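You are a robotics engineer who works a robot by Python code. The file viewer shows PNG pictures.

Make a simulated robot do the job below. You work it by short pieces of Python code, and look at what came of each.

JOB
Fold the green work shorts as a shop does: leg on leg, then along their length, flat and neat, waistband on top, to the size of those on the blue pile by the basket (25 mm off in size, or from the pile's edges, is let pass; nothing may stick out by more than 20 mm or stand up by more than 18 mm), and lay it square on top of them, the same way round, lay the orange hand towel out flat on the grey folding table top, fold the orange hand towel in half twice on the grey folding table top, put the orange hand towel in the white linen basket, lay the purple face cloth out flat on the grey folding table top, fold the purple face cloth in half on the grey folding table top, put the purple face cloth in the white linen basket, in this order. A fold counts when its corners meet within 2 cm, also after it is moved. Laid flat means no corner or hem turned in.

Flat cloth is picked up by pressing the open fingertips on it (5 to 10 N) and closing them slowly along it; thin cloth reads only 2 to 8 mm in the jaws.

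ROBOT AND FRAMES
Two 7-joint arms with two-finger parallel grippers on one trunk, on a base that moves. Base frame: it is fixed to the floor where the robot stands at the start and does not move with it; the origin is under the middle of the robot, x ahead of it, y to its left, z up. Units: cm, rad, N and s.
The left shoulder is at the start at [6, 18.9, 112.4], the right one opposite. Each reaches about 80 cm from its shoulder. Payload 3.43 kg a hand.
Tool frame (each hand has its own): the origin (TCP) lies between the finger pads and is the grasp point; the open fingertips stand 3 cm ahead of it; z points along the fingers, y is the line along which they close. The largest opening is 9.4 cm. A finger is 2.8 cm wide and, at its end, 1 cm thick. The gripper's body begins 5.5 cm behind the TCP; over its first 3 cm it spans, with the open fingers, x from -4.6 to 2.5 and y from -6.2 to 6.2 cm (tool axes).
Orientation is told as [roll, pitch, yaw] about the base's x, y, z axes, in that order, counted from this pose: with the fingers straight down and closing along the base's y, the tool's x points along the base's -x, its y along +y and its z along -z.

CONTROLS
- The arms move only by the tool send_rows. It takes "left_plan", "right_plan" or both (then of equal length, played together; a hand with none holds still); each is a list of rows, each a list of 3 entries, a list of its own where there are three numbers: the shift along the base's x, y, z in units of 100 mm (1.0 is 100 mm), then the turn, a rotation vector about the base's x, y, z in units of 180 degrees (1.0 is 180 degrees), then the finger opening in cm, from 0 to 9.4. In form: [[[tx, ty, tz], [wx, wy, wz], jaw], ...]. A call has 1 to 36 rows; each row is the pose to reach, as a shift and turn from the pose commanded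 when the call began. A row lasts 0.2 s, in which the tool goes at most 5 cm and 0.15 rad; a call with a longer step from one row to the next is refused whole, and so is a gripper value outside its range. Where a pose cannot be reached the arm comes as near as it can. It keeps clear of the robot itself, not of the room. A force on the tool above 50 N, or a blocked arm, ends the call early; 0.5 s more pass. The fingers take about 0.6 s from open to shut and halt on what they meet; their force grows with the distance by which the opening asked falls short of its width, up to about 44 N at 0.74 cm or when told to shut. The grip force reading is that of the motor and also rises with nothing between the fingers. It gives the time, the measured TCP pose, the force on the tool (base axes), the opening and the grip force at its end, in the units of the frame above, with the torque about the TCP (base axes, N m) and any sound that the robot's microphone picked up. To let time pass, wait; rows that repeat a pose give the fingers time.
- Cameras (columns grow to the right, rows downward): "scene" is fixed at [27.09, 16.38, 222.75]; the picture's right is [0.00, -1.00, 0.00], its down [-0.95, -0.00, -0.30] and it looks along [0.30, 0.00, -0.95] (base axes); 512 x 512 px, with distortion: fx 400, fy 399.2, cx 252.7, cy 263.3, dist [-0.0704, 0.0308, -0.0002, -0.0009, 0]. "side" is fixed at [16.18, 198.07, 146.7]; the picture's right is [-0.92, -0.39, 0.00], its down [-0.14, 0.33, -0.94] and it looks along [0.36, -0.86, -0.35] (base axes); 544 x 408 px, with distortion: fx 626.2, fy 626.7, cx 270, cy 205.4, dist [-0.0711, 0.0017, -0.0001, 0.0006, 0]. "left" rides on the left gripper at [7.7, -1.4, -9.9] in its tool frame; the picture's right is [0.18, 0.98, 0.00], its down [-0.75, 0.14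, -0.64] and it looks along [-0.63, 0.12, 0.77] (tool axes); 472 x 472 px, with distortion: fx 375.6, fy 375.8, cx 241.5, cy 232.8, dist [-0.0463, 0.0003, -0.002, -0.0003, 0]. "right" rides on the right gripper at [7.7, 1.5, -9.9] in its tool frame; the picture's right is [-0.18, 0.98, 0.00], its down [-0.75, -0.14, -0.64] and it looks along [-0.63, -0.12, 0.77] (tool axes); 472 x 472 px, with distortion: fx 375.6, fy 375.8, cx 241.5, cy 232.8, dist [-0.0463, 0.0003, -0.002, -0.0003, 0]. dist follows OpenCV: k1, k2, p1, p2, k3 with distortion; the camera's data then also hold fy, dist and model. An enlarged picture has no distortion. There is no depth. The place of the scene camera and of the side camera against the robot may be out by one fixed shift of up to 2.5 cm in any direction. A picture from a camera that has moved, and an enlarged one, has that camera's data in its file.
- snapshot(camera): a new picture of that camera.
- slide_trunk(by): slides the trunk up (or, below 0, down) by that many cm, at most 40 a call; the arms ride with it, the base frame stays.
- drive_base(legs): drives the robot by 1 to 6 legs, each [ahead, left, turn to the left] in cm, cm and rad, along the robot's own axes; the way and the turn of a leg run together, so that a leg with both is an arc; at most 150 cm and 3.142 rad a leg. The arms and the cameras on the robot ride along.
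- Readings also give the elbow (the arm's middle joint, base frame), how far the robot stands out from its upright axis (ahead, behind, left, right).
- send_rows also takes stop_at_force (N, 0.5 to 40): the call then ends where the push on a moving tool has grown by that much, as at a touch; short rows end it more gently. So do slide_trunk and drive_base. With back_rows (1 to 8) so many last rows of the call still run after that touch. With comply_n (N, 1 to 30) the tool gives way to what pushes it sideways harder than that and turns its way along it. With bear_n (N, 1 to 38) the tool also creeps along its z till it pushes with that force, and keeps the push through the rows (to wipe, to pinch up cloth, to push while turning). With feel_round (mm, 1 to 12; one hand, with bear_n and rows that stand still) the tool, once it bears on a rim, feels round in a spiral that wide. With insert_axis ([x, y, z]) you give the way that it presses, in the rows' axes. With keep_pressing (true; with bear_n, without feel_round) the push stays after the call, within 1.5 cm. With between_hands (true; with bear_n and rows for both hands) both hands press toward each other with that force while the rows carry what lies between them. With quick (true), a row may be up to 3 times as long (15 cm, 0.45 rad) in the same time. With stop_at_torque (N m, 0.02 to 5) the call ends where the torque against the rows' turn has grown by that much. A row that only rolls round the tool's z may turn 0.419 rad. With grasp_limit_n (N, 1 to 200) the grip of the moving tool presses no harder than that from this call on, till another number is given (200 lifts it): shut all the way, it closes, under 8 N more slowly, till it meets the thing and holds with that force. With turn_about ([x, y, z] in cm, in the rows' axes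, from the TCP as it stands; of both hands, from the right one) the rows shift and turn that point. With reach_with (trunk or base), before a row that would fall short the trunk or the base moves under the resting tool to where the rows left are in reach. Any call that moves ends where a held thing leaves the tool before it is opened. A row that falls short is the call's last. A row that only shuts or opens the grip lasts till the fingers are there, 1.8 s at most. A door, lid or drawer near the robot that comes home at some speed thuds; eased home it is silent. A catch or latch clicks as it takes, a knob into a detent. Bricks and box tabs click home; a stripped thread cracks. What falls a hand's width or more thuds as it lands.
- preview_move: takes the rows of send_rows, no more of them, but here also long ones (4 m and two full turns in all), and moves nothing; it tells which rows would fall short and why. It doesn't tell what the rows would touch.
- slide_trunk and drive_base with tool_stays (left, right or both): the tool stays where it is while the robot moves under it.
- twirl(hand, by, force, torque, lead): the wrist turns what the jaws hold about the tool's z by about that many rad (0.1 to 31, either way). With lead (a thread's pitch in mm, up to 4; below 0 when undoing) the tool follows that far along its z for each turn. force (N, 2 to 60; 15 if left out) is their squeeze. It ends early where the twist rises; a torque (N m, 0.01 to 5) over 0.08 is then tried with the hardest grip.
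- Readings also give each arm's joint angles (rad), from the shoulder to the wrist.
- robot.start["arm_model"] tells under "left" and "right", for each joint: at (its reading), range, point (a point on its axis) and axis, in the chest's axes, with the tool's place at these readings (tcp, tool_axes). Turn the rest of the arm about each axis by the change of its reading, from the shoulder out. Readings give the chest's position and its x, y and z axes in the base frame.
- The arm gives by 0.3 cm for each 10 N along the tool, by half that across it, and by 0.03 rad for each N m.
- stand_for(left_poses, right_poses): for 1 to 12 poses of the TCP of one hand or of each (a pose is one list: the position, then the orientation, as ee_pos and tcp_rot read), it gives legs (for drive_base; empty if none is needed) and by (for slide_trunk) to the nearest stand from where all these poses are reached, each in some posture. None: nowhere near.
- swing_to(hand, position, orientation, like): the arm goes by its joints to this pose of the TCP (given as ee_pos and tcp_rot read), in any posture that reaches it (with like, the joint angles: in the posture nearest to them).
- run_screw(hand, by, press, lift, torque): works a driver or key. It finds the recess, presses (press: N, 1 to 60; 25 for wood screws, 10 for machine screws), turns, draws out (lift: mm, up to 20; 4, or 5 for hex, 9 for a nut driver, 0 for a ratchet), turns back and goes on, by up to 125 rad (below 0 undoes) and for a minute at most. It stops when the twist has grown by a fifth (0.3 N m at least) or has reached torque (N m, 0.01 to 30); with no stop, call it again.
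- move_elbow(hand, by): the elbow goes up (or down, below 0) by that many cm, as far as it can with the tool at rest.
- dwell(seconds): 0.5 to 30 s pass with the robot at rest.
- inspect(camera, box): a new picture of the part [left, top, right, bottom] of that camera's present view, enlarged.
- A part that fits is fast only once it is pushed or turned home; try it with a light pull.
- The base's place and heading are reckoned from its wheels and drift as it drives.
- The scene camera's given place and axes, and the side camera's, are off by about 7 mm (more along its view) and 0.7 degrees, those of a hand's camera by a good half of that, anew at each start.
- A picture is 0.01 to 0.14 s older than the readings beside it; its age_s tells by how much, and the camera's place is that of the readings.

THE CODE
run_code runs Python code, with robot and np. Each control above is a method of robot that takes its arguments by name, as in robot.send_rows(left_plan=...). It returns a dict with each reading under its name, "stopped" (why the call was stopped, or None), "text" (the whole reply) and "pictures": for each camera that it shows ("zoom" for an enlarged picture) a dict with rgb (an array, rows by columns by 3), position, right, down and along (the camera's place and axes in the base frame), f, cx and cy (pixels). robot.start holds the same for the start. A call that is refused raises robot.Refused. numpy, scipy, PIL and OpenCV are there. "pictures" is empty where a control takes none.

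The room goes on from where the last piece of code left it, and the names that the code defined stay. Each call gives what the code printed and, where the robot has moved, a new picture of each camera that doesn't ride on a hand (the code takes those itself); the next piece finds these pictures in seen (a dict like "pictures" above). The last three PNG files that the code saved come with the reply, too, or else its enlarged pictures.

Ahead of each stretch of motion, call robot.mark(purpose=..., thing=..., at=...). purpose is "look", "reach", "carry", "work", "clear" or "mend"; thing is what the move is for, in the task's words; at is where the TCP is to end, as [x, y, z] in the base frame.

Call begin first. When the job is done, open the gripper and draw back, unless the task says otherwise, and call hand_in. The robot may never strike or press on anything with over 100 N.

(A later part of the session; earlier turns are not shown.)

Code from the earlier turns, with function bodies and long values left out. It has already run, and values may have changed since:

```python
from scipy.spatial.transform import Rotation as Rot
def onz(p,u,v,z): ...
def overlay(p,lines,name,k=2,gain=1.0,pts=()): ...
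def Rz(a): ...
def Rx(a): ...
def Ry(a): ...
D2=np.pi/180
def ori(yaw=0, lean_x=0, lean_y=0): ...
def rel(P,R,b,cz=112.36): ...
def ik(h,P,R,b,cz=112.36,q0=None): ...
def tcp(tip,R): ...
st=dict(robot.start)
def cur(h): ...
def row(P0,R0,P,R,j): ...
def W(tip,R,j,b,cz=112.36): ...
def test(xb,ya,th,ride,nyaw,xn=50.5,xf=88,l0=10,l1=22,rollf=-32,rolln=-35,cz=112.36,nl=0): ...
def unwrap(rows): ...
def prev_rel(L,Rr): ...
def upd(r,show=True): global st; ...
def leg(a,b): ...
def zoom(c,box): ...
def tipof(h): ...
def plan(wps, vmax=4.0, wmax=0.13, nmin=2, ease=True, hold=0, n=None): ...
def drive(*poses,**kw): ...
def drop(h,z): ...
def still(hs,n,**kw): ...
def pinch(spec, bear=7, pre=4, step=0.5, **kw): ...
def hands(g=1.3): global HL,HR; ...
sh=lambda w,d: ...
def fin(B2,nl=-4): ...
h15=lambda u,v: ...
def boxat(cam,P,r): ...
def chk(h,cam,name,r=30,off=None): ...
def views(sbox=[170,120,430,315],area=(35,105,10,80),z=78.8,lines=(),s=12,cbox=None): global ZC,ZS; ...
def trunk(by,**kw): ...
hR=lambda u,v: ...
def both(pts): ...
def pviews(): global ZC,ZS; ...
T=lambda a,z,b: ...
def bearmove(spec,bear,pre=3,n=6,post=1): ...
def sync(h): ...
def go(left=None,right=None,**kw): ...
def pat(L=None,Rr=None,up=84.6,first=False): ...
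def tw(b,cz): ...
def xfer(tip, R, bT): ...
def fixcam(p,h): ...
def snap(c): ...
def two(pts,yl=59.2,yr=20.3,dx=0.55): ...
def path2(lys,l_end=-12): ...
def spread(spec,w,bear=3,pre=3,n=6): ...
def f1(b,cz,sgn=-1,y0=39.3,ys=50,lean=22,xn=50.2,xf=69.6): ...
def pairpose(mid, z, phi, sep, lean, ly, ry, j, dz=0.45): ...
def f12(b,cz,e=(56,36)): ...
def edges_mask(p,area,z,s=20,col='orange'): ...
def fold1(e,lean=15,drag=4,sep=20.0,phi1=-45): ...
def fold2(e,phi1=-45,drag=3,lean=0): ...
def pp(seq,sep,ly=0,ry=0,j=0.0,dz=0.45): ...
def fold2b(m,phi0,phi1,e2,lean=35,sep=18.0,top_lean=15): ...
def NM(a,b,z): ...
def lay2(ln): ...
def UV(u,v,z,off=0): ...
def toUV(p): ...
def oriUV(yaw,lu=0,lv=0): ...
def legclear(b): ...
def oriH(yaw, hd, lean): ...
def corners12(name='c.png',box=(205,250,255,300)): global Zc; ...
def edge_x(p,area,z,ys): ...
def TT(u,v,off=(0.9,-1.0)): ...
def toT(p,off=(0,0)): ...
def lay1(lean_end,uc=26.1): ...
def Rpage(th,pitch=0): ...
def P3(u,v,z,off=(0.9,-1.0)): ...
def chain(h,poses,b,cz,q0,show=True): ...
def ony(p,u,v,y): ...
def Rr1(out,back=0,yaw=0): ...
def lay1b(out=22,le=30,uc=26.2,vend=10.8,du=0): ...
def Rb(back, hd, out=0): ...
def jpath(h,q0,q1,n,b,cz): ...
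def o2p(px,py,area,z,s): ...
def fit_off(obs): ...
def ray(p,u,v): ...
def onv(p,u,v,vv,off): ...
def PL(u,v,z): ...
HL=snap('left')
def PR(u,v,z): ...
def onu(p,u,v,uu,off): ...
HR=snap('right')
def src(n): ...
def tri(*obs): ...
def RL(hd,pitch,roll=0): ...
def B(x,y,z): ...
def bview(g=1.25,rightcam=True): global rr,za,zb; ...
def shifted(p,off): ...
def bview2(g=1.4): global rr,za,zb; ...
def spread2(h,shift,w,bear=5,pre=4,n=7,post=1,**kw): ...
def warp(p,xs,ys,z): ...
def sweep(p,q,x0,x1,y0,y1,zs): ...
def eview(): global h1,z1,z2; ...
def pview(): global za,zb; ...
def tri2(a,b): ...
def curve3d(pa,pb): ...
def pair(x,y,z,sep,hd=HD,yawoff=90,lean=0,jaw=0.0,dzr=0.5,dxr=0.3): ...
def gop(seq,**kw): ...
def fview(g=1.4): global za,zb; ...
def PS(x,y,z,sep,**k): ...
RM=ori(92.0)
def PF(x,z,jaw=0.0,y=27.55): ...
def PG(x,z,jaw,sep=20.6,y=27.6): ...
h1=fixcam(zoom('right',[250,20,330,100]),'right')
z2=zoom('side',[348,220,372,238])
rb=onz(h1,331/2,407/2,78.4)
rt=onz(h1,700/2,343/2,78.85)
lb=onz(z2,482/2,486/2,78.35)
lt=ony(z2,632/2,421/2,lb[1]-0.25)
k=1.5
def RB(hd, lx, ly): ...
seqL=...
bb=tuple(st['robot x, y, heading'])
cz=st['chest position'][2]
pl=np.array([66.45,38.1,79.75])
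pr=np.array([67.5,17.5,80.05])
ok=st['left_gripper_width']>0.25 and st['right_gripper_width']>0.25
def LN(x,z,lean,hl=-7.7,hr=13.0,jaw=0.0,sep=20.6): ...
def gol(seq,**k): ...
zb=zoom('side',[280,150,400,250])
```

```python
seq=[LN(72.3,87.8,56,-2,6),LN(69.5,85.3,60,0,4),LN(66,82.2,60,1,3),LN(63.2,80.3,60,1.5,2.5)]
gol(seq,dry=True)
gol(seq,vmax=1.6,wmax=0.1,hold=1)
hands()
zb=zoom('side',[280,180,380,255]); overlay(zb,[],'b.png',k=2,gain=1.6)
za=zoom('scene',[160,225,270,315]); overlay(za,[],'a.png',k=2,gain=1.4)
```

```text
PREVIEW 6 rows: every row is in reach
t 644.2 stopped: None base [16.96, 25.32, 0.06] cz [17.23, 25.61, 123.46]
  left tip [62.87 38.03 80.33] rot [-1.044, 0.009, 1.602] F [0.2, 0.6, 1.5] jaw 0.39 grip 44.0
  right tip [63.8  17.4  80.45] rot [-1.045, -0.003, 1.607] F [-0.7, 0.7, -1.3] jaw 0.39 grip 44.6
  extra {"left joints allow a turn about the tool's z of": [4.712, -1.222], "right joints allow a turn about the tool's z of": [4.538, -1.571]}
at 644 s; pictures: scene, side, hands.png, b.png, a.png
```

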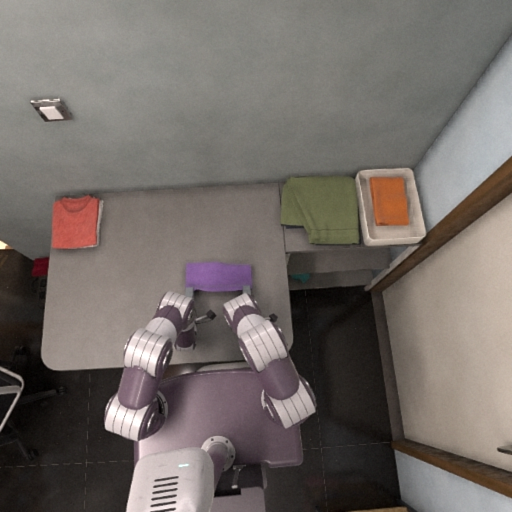

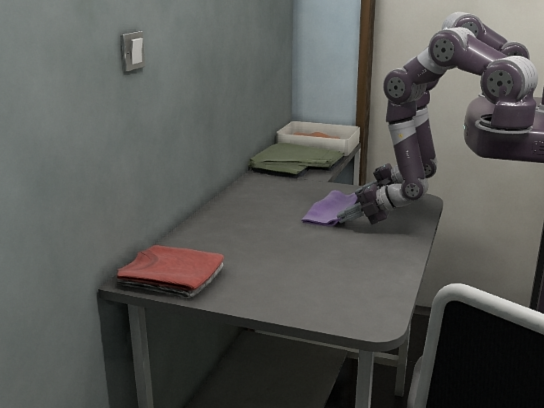

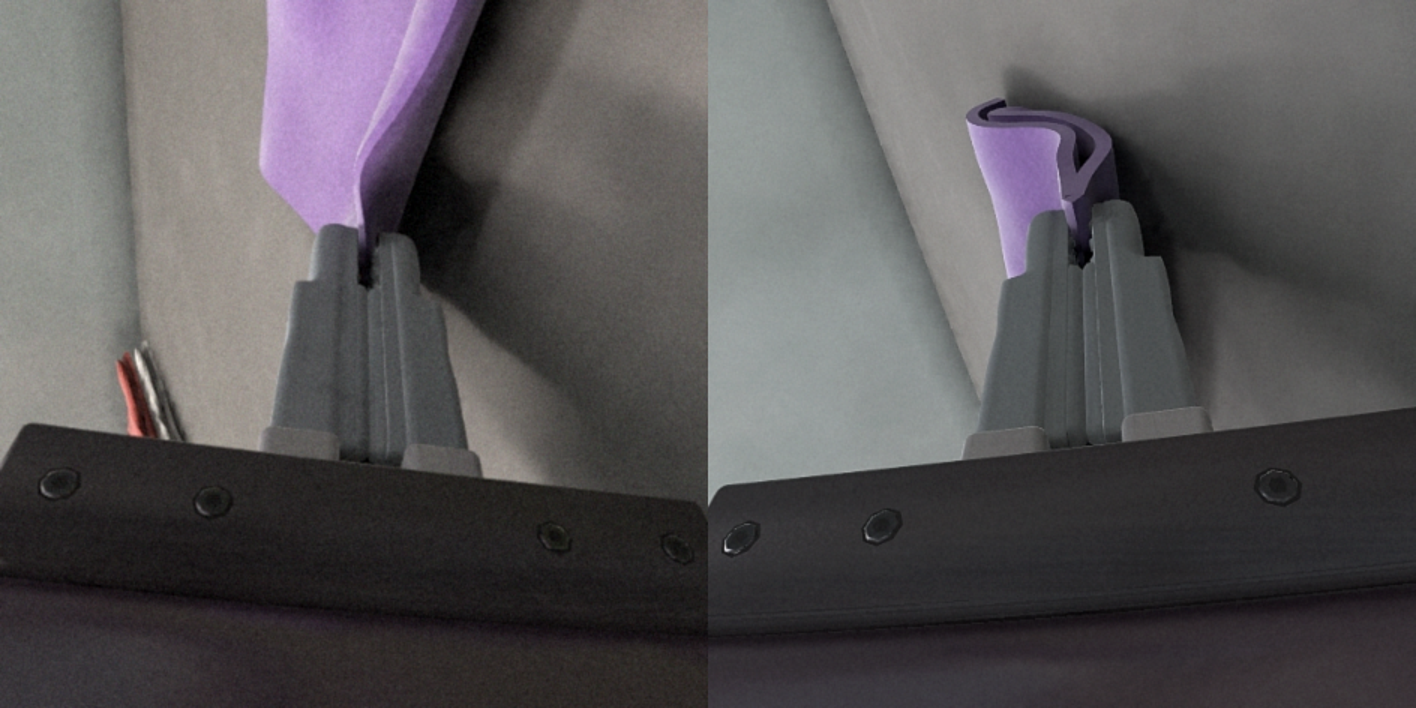

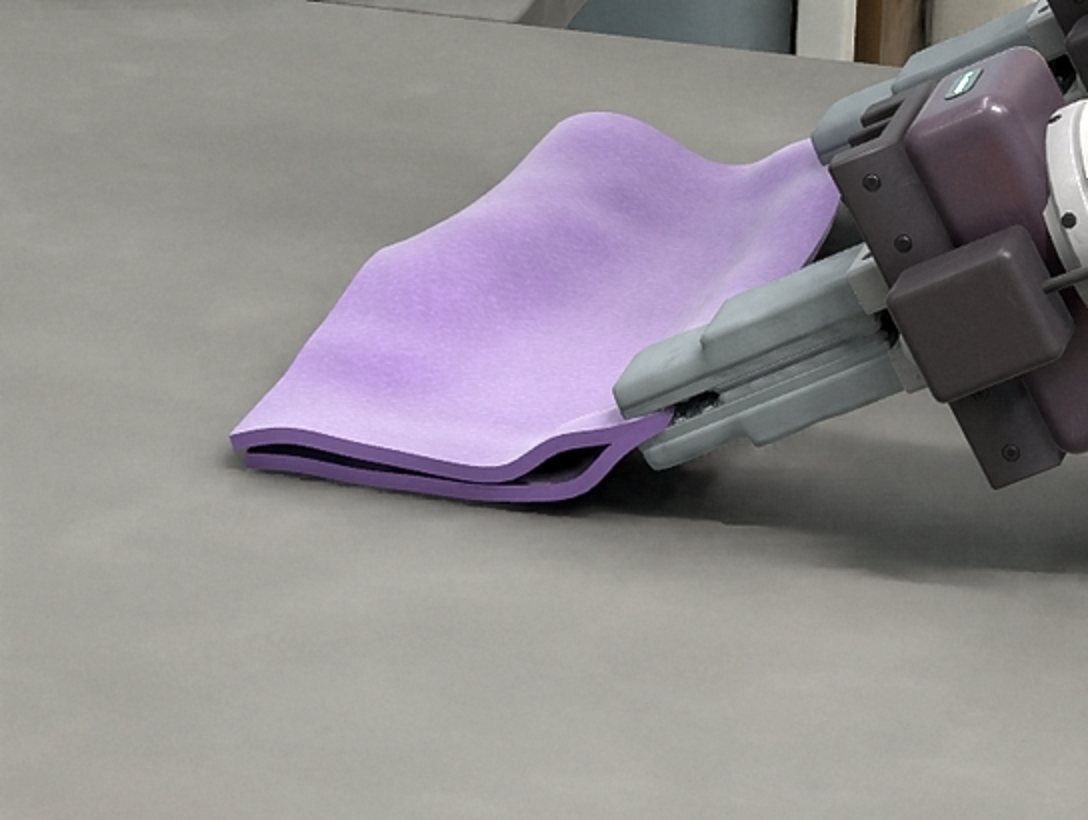

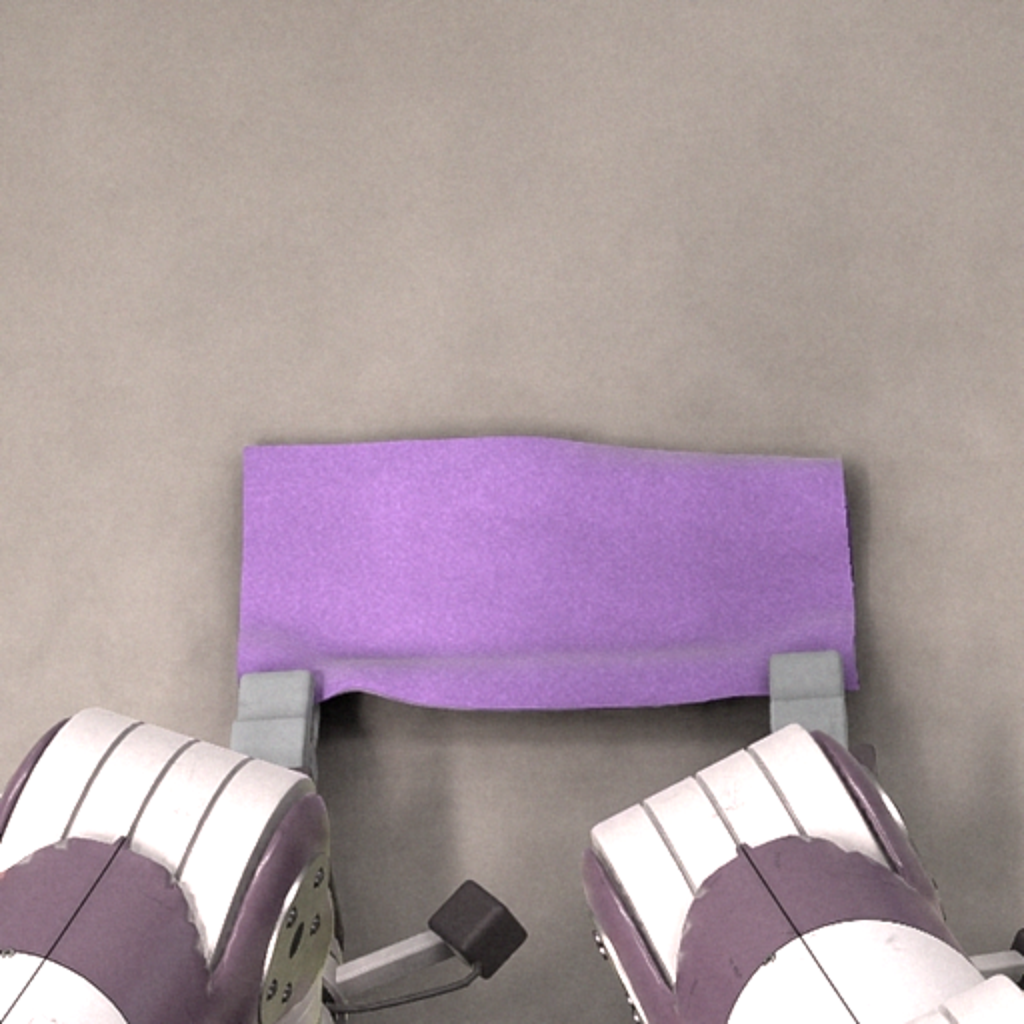

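```python
h1=fixcam(zoom('right',[155,45,295,145]),'right'); overlay(h1,[],'a.png',k=2,gain=2.0)
z2=zoom('side',[318,182,354,209]); overlay(z2,[],'b.png',k=2,gain=1.6)
```

```text
at 644 s; pictures: a.png, b.png
```

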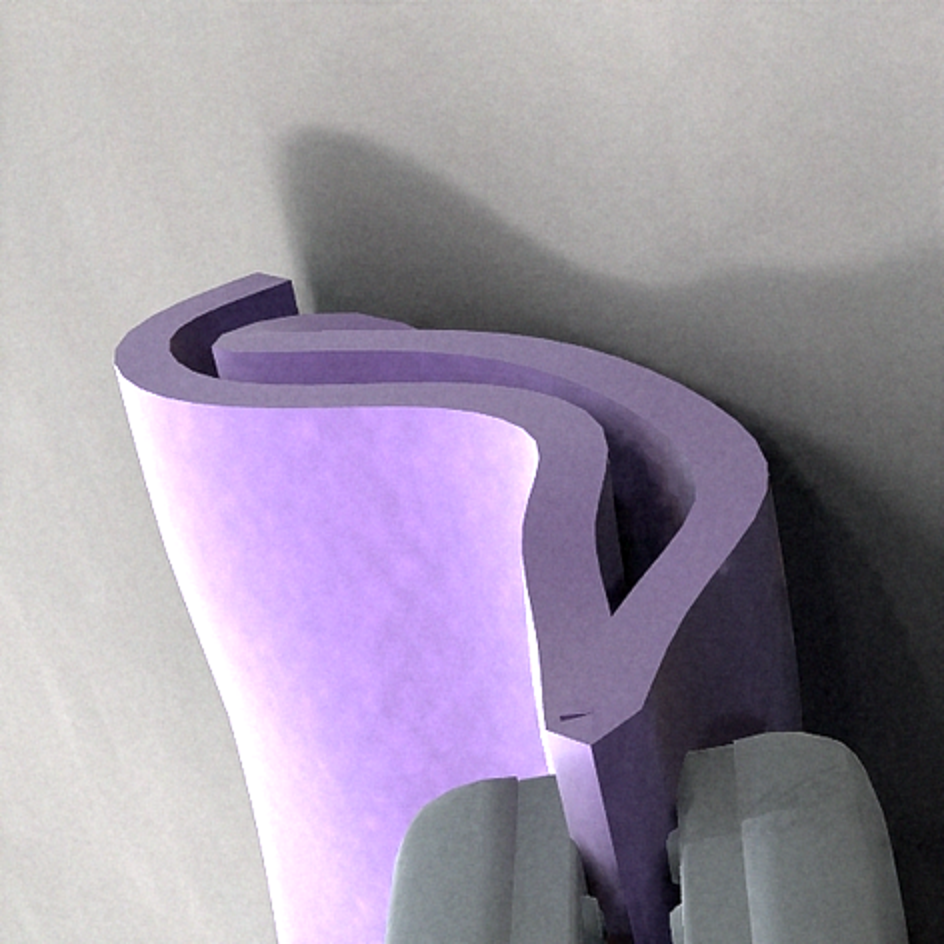

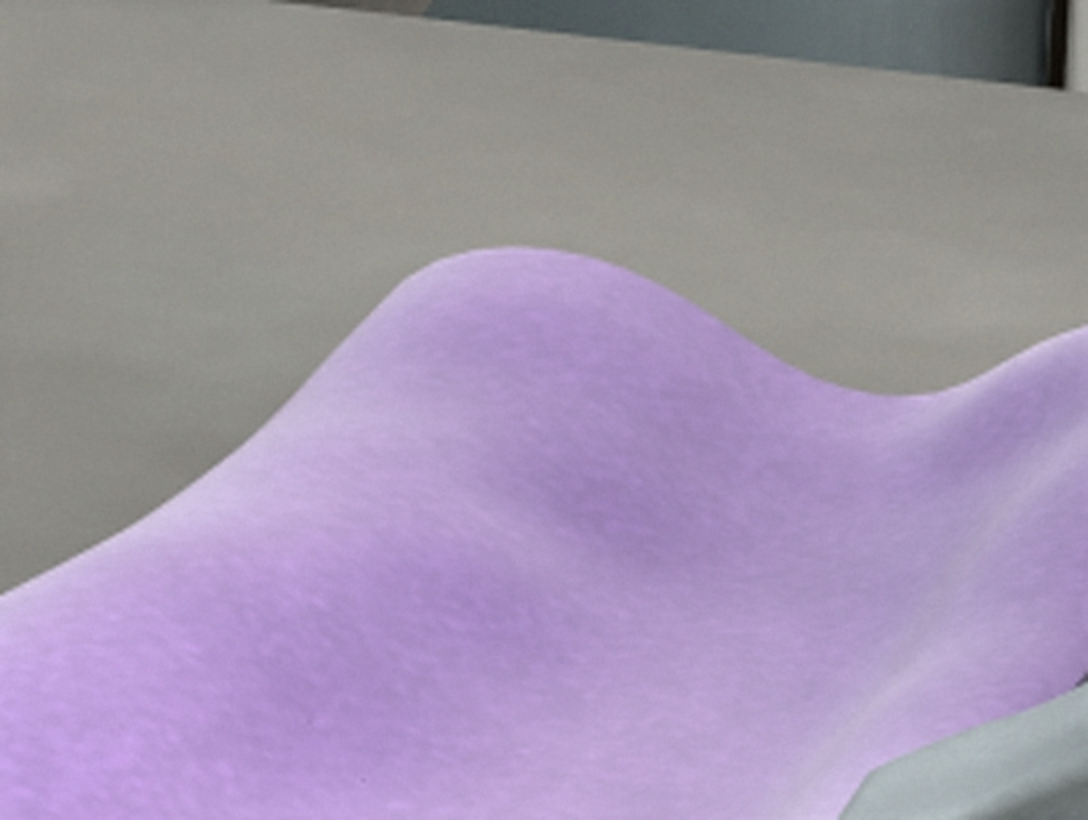

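```python
import inspect as _i
fview(); hands()
for h in ('left','right'): print(h,tipof(h) if True else '', st[h+'_gripper_width'])
```

```text
left [62.87 38.03 80.33] 0.39
right [63.8  17.4  80.45] 0.39
at 644 s; pictures: a.png, b.png, hands.png
```

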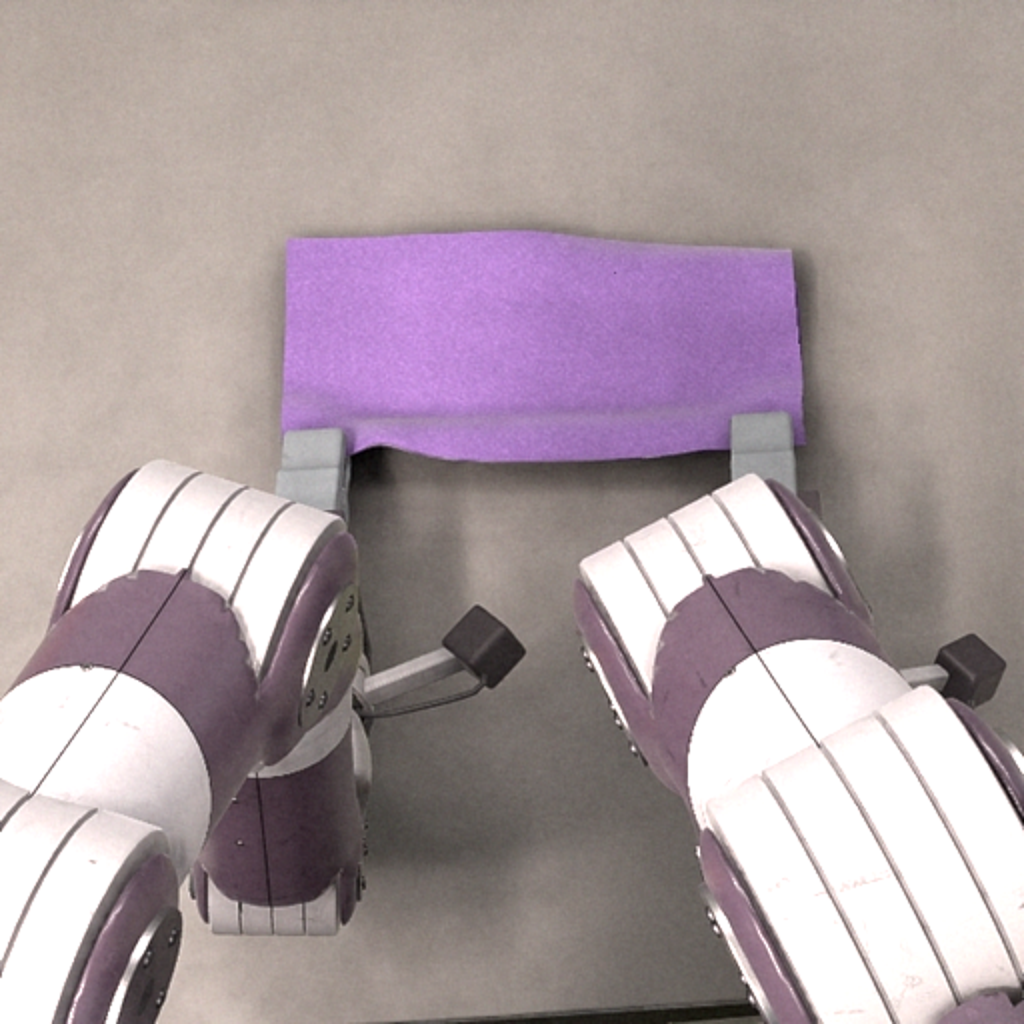

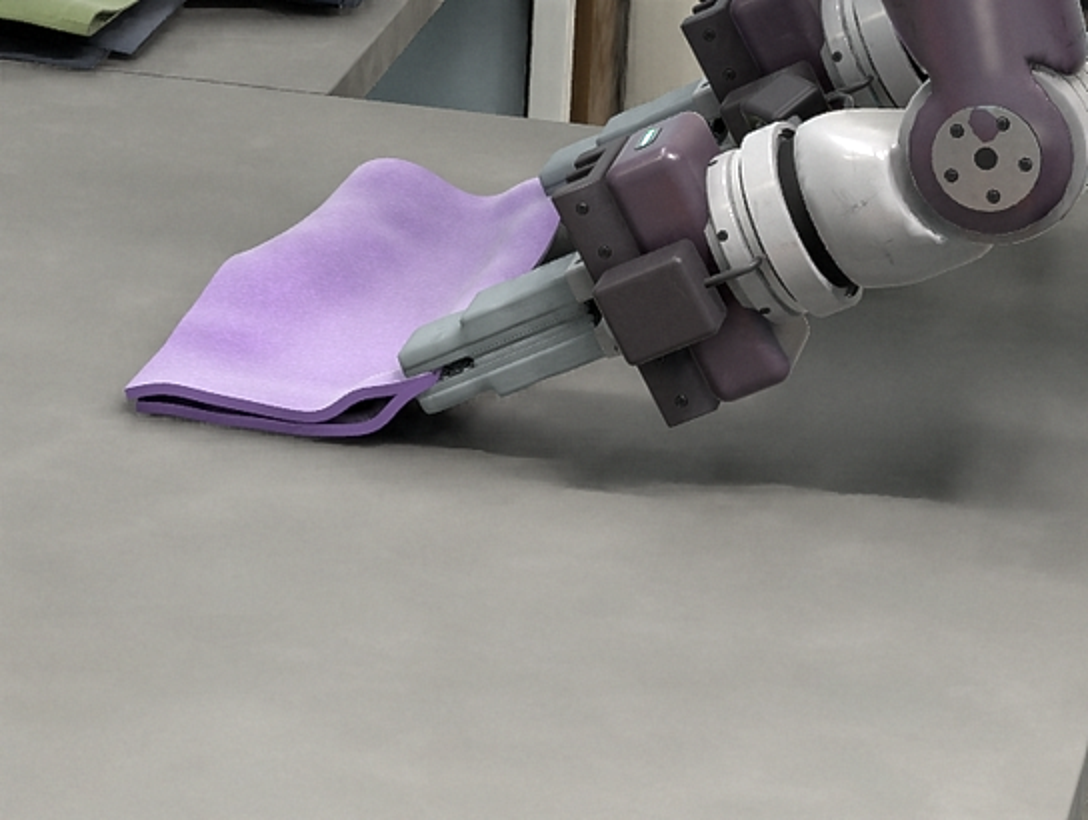

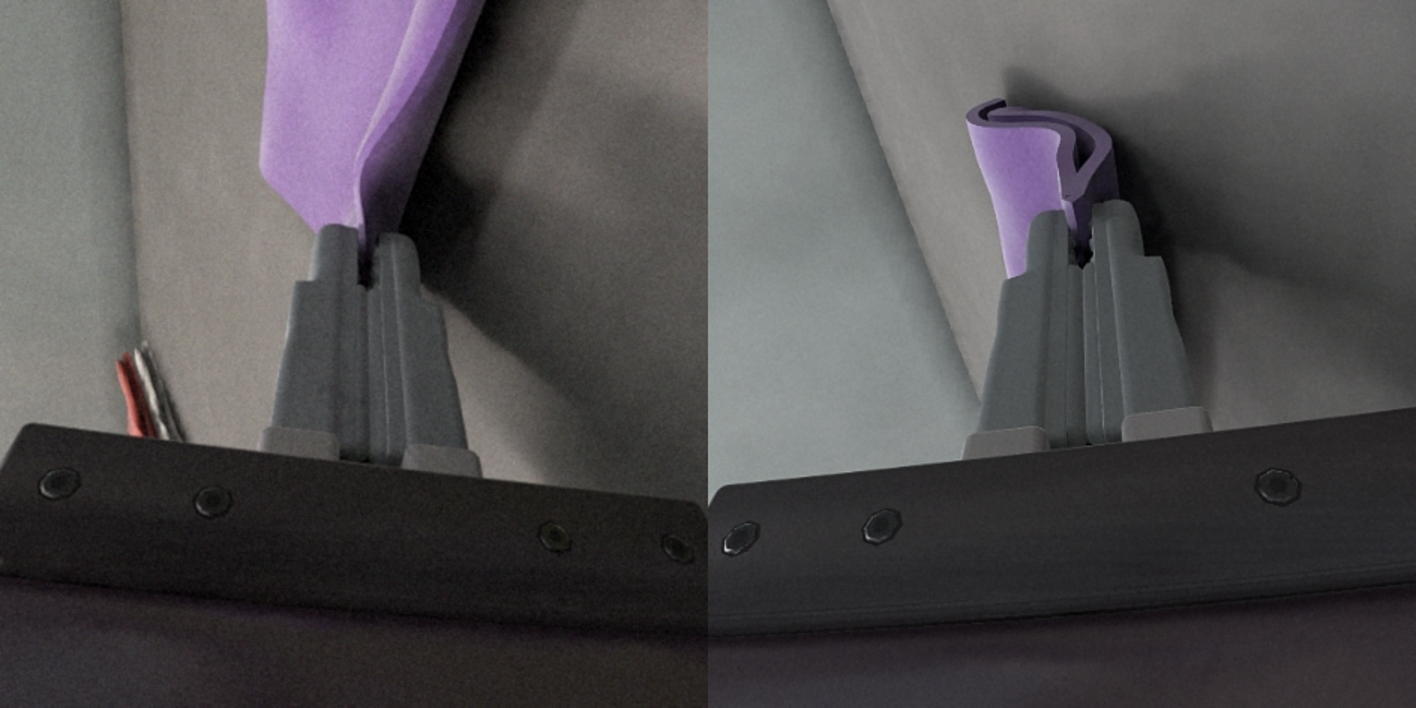

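```python
zc=zoom('right',[150,40,300,190]); zc=fixcam(zc,'right') or zc; overlay(zc,[],'c.png',k=2,gain=1.5)
zb=zoom('side',[305,182,365,227]); overlay(zb,[],'b.png',k=2,gain=1.5)
za=zoom('scene',[215,260,265,310]); overlay(za,[],'a.png',k=2,gain=1.4)
print(zc.keys(), zc['position'],zc['along'])
```

```text
dict_keys(['position', 'right', 'down', 'along', 'f', 'cx', 'cy', 'age_s', 'rgb']) [52.34  9.37 86.26] [ 0.7   0.66 -0.28]
at 644 s; pictures: c.png, b.png, a.png
```

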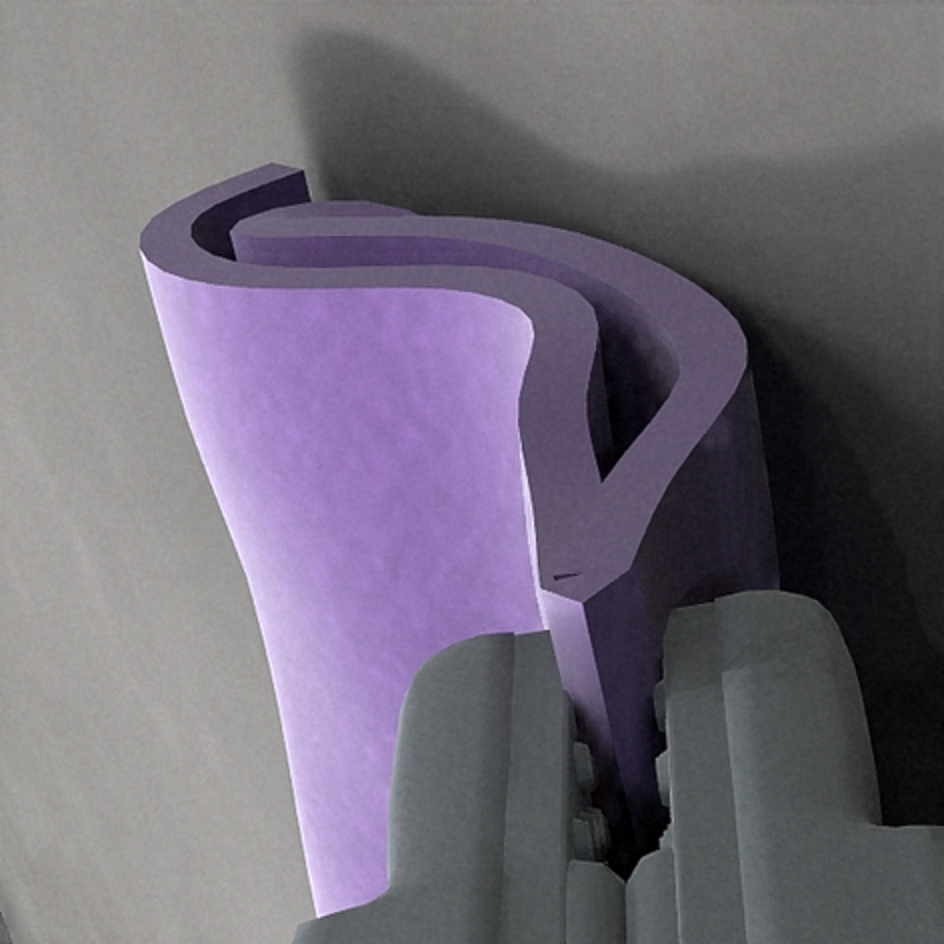

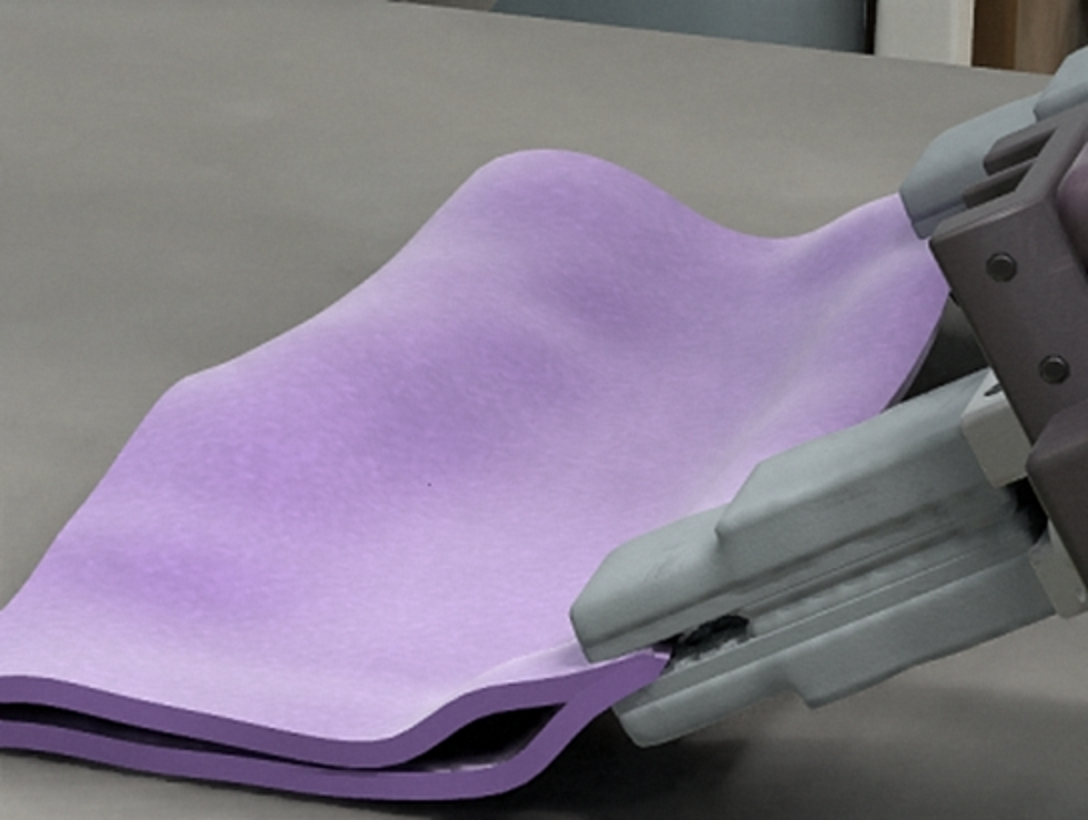

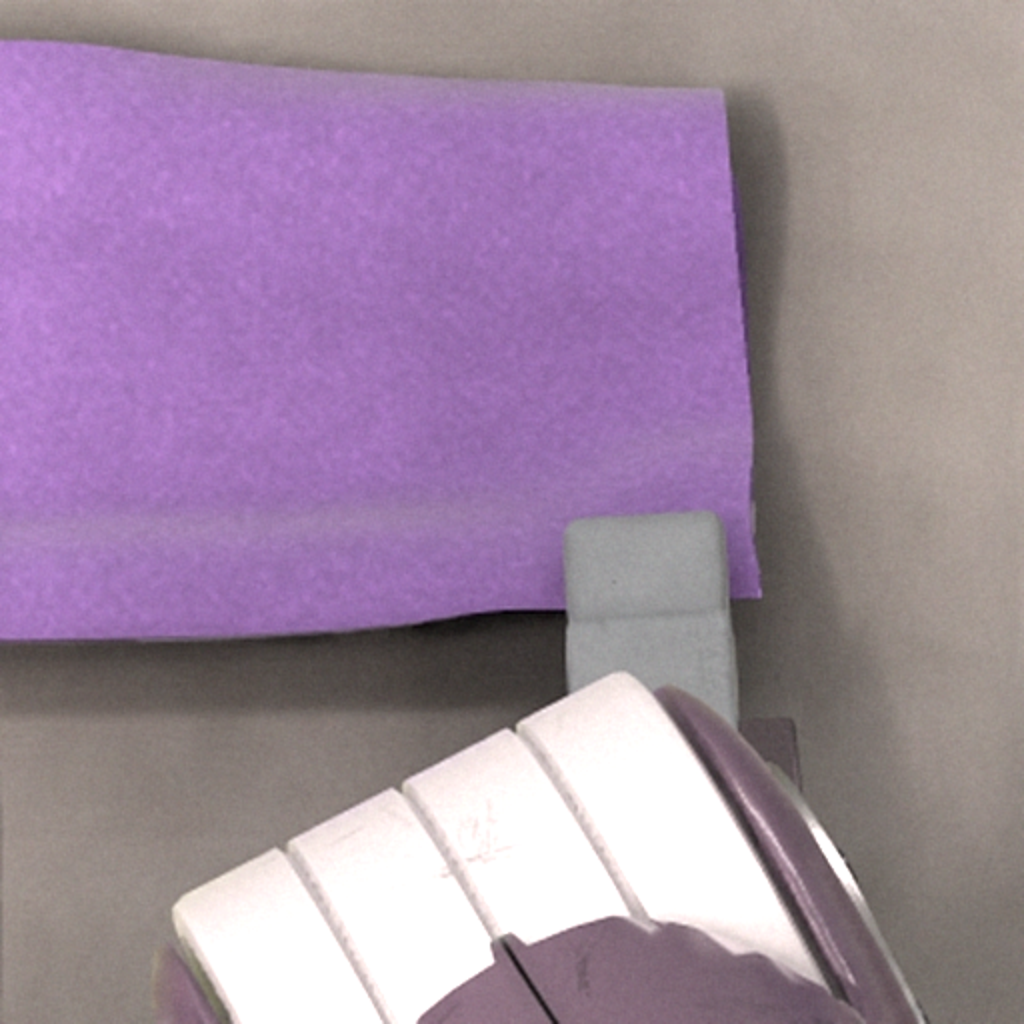

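```python
pts={'grip':(560,590),'b1':(650,480),'b2':(715,350),'b3':(620,270),'b4':(500,235),'b5':(350,225),'b6':(240,228),'b7':(330,205),'b8':(410,213),
't1':(565,320),'t2':(480,278),'t3':(300,275),'t4':(170,235),'t5':(215,195),'t6':(288,168)}
for yy in (15.0,15.5):
  print(yy)
  for k,(u,v) in pts.items():
    print(k,np.round(ony(zc,u/2,v/2,yy),1))
```

```text
15.0
grip [62.6 15.  81.5]
b1 [63.3 15.  80.5]
b2 [64.5 15.  79.2]
b3 [66.1 15.  78.9]
b4 [67.5 15.  79.1]
b5 [68.7 15.  79.7]
b6 [69.4 15.  80.3]
b7 [69.2 15.  79.6]
b8 [68.5 15.  79.3]
t1 [65.7 15.  79.6]
t2 [66.9 15.  79.6]
t3 [68.1 15.  80.4]
t4 [69.8 15.  80.7]
t5 [70.3 15.  80.1]
t6 [70.4 15.  79.4]
15.5
grip [63.5 15.5 81. ]
b1 [64.3 15.5 79.9]
b2 [65.6 15.5 78.6]
b3 [67.4 15.5 78.3]
b4 [68.8 15.5 78.5]
b5 [70.1 15.5 79.1]
b6 [71.  15.5 79.7]
b7 [70.7 15.5 79. ]
b8 [69.9 15.5 78.7]
t1 [66.9 15.5 79. ]
t2 [68.2 15.5 79. ]
t3 [69.5 15.5 79.9]
t4 [71.4 15.5 80.2]
t5 [71.9 15.5 79.5]
t6 [72.  15.5 78.8]
at 644 s; pictures: none, as the robot has not moved
```

```python
def LT(x,z,dz,lean=60,hl=1.5,hr=2.5,jaw=0.0,sep=20.6):
    a,b=LN(x,z,lean,hl,hr,jaw,sep)
    ang=np.arcsin(dz/sep); Rr=Rot.from_rotvec([-ang*0.7,0,0]).as_matrix()
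    u=(a[0]-b[0]); u[2]=0; u/=np.linalg.norm(u)
    pb=b[0]+np.array([0,0,dz])+u*sep*(1-np.cos(ang))
    return (a[0],Rr@a[1],jaw),(pb,Rr@b[1],jaw)
seq=[LT(64.2,84.5,1.5),LT(66.0,88.0,3.8)]
print(seq[-1][0][0],seq[-1][1][0])
gol(seq+[LT(62.5,87.0,2.0),LT(59.5,84.5,0.5),LT(56.0,80.3,0)],dry=True)
robot.mark(purpose='mend',thing='purple face cloth',at=[float(v) for v in tcp(seq[-1][1][0],seq[-1][1][1])])
r=gol(seq,vmax=2.0); print(r['stopped'])
fview(); 
zc=zoom('right',[100,0,400,300]); zc=fixcam(zc,'right') or zc; overlay(zc,[],'c.png',k=2,gain=1.5)
```

```text
[65.64 38.08 88.  ] [66.59 17.85 92.1 ]
PREVIEW 9 rows: every row is in reach
t 646.2 stopped: None base [16.96, 25.32, 0.06] cz [17.23, 25.62, 123.46]
  left tip [65.71 38.09 88.06] rot [-1.042, 0.136, 1.599] F [0.1, 0.6, 0.9] jaw 0.39 grip 44.4
  right tip [66.54 17.89 92.03] rot [-1.042, 0.12, 1.608] F [-0.7, 0.8, -1.7] jaw 0.39 grip 44.2
  extra {"left joints allow a turn about the tool's z of": [4.712, -1.222], "right joints allow a turn about the tool's z of": [4.712, -1.396]}
None
at 648 s; pictures: scene, side, a.png, b.png, c.png
```

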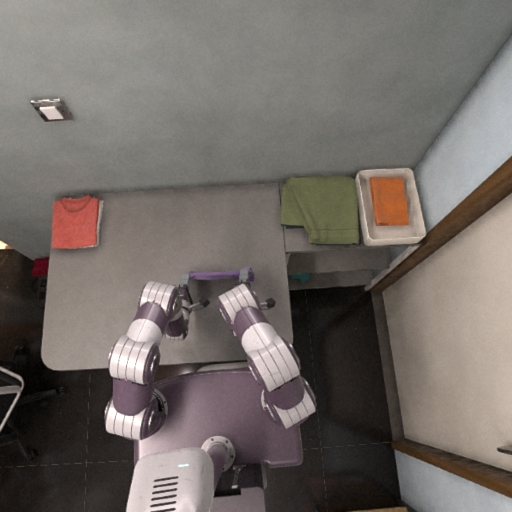

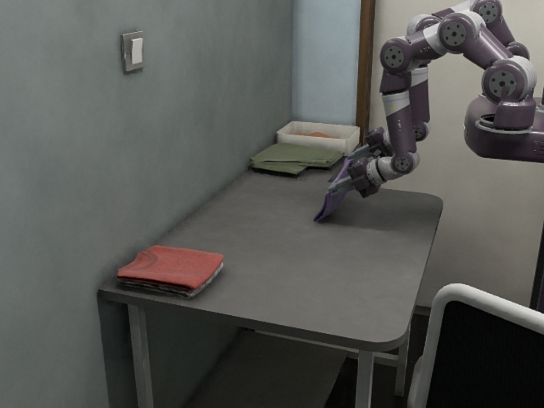

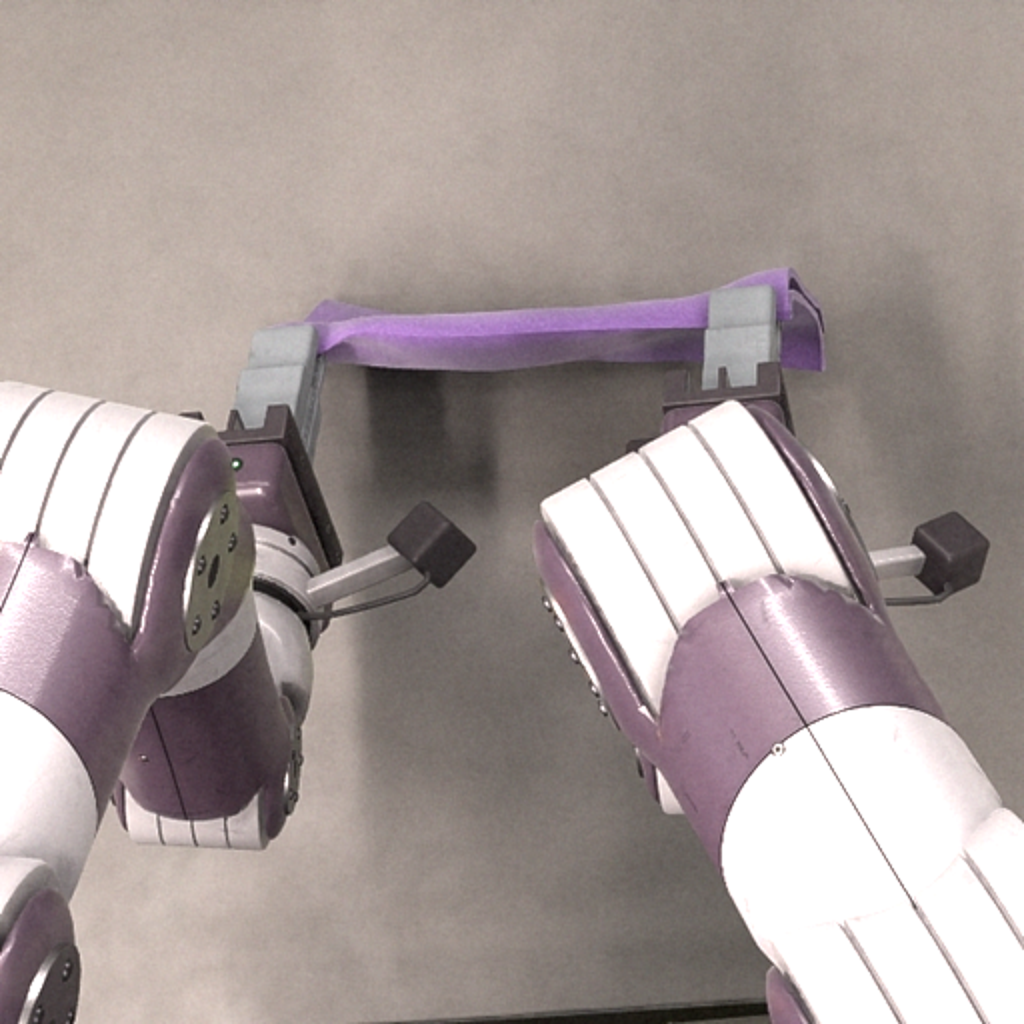

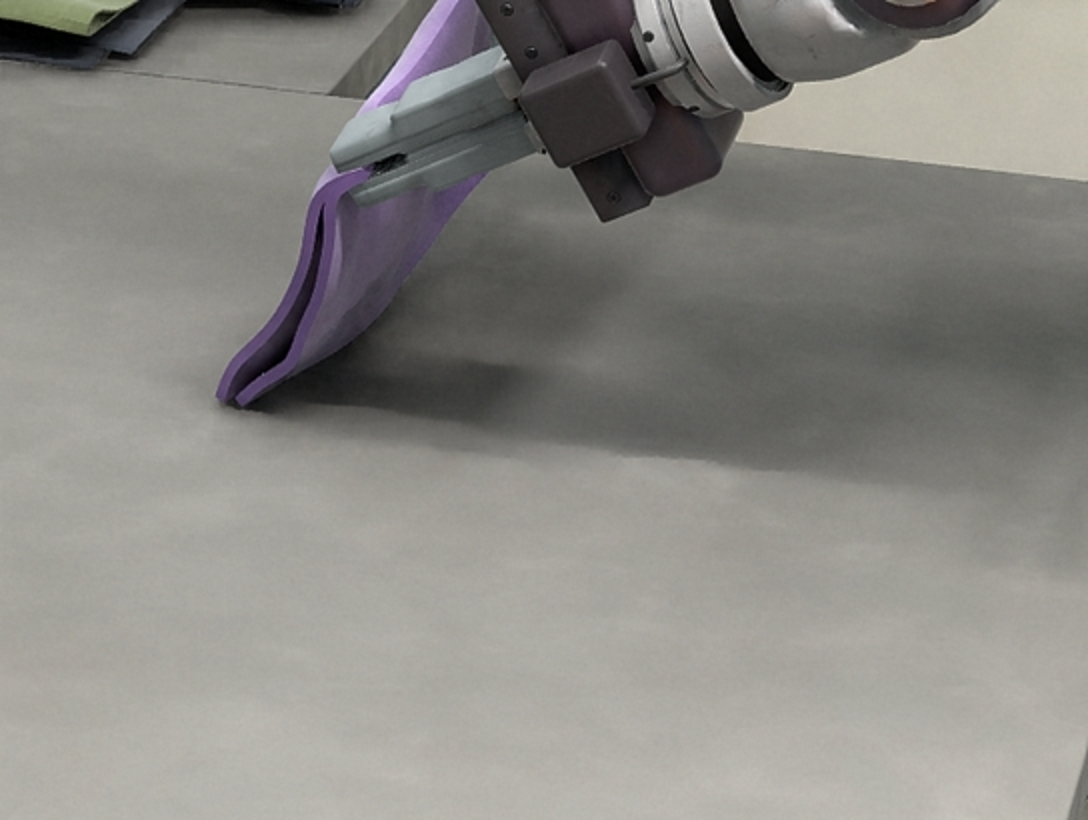

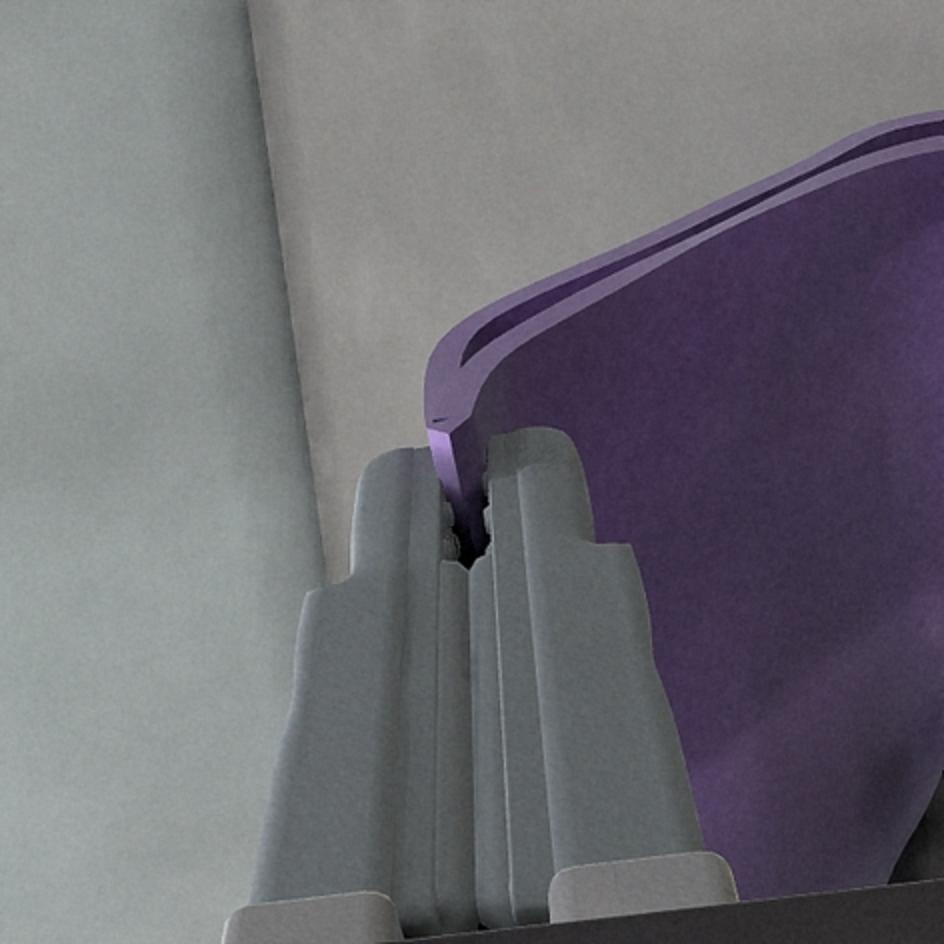

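```python
hands()
zc=zoom('right',[272,0,472,200]); zc=fixcam(zc,'right') or zc; overlay(zc,[],'c.png',k=2,gain=1.7)
za=zoom('scene',[215,250,265,300]); overlay(za,[],'a.png',k=2,gain=1.4)
```

```text
at 648 s; pictures: hands.png, c.png, a.png
```

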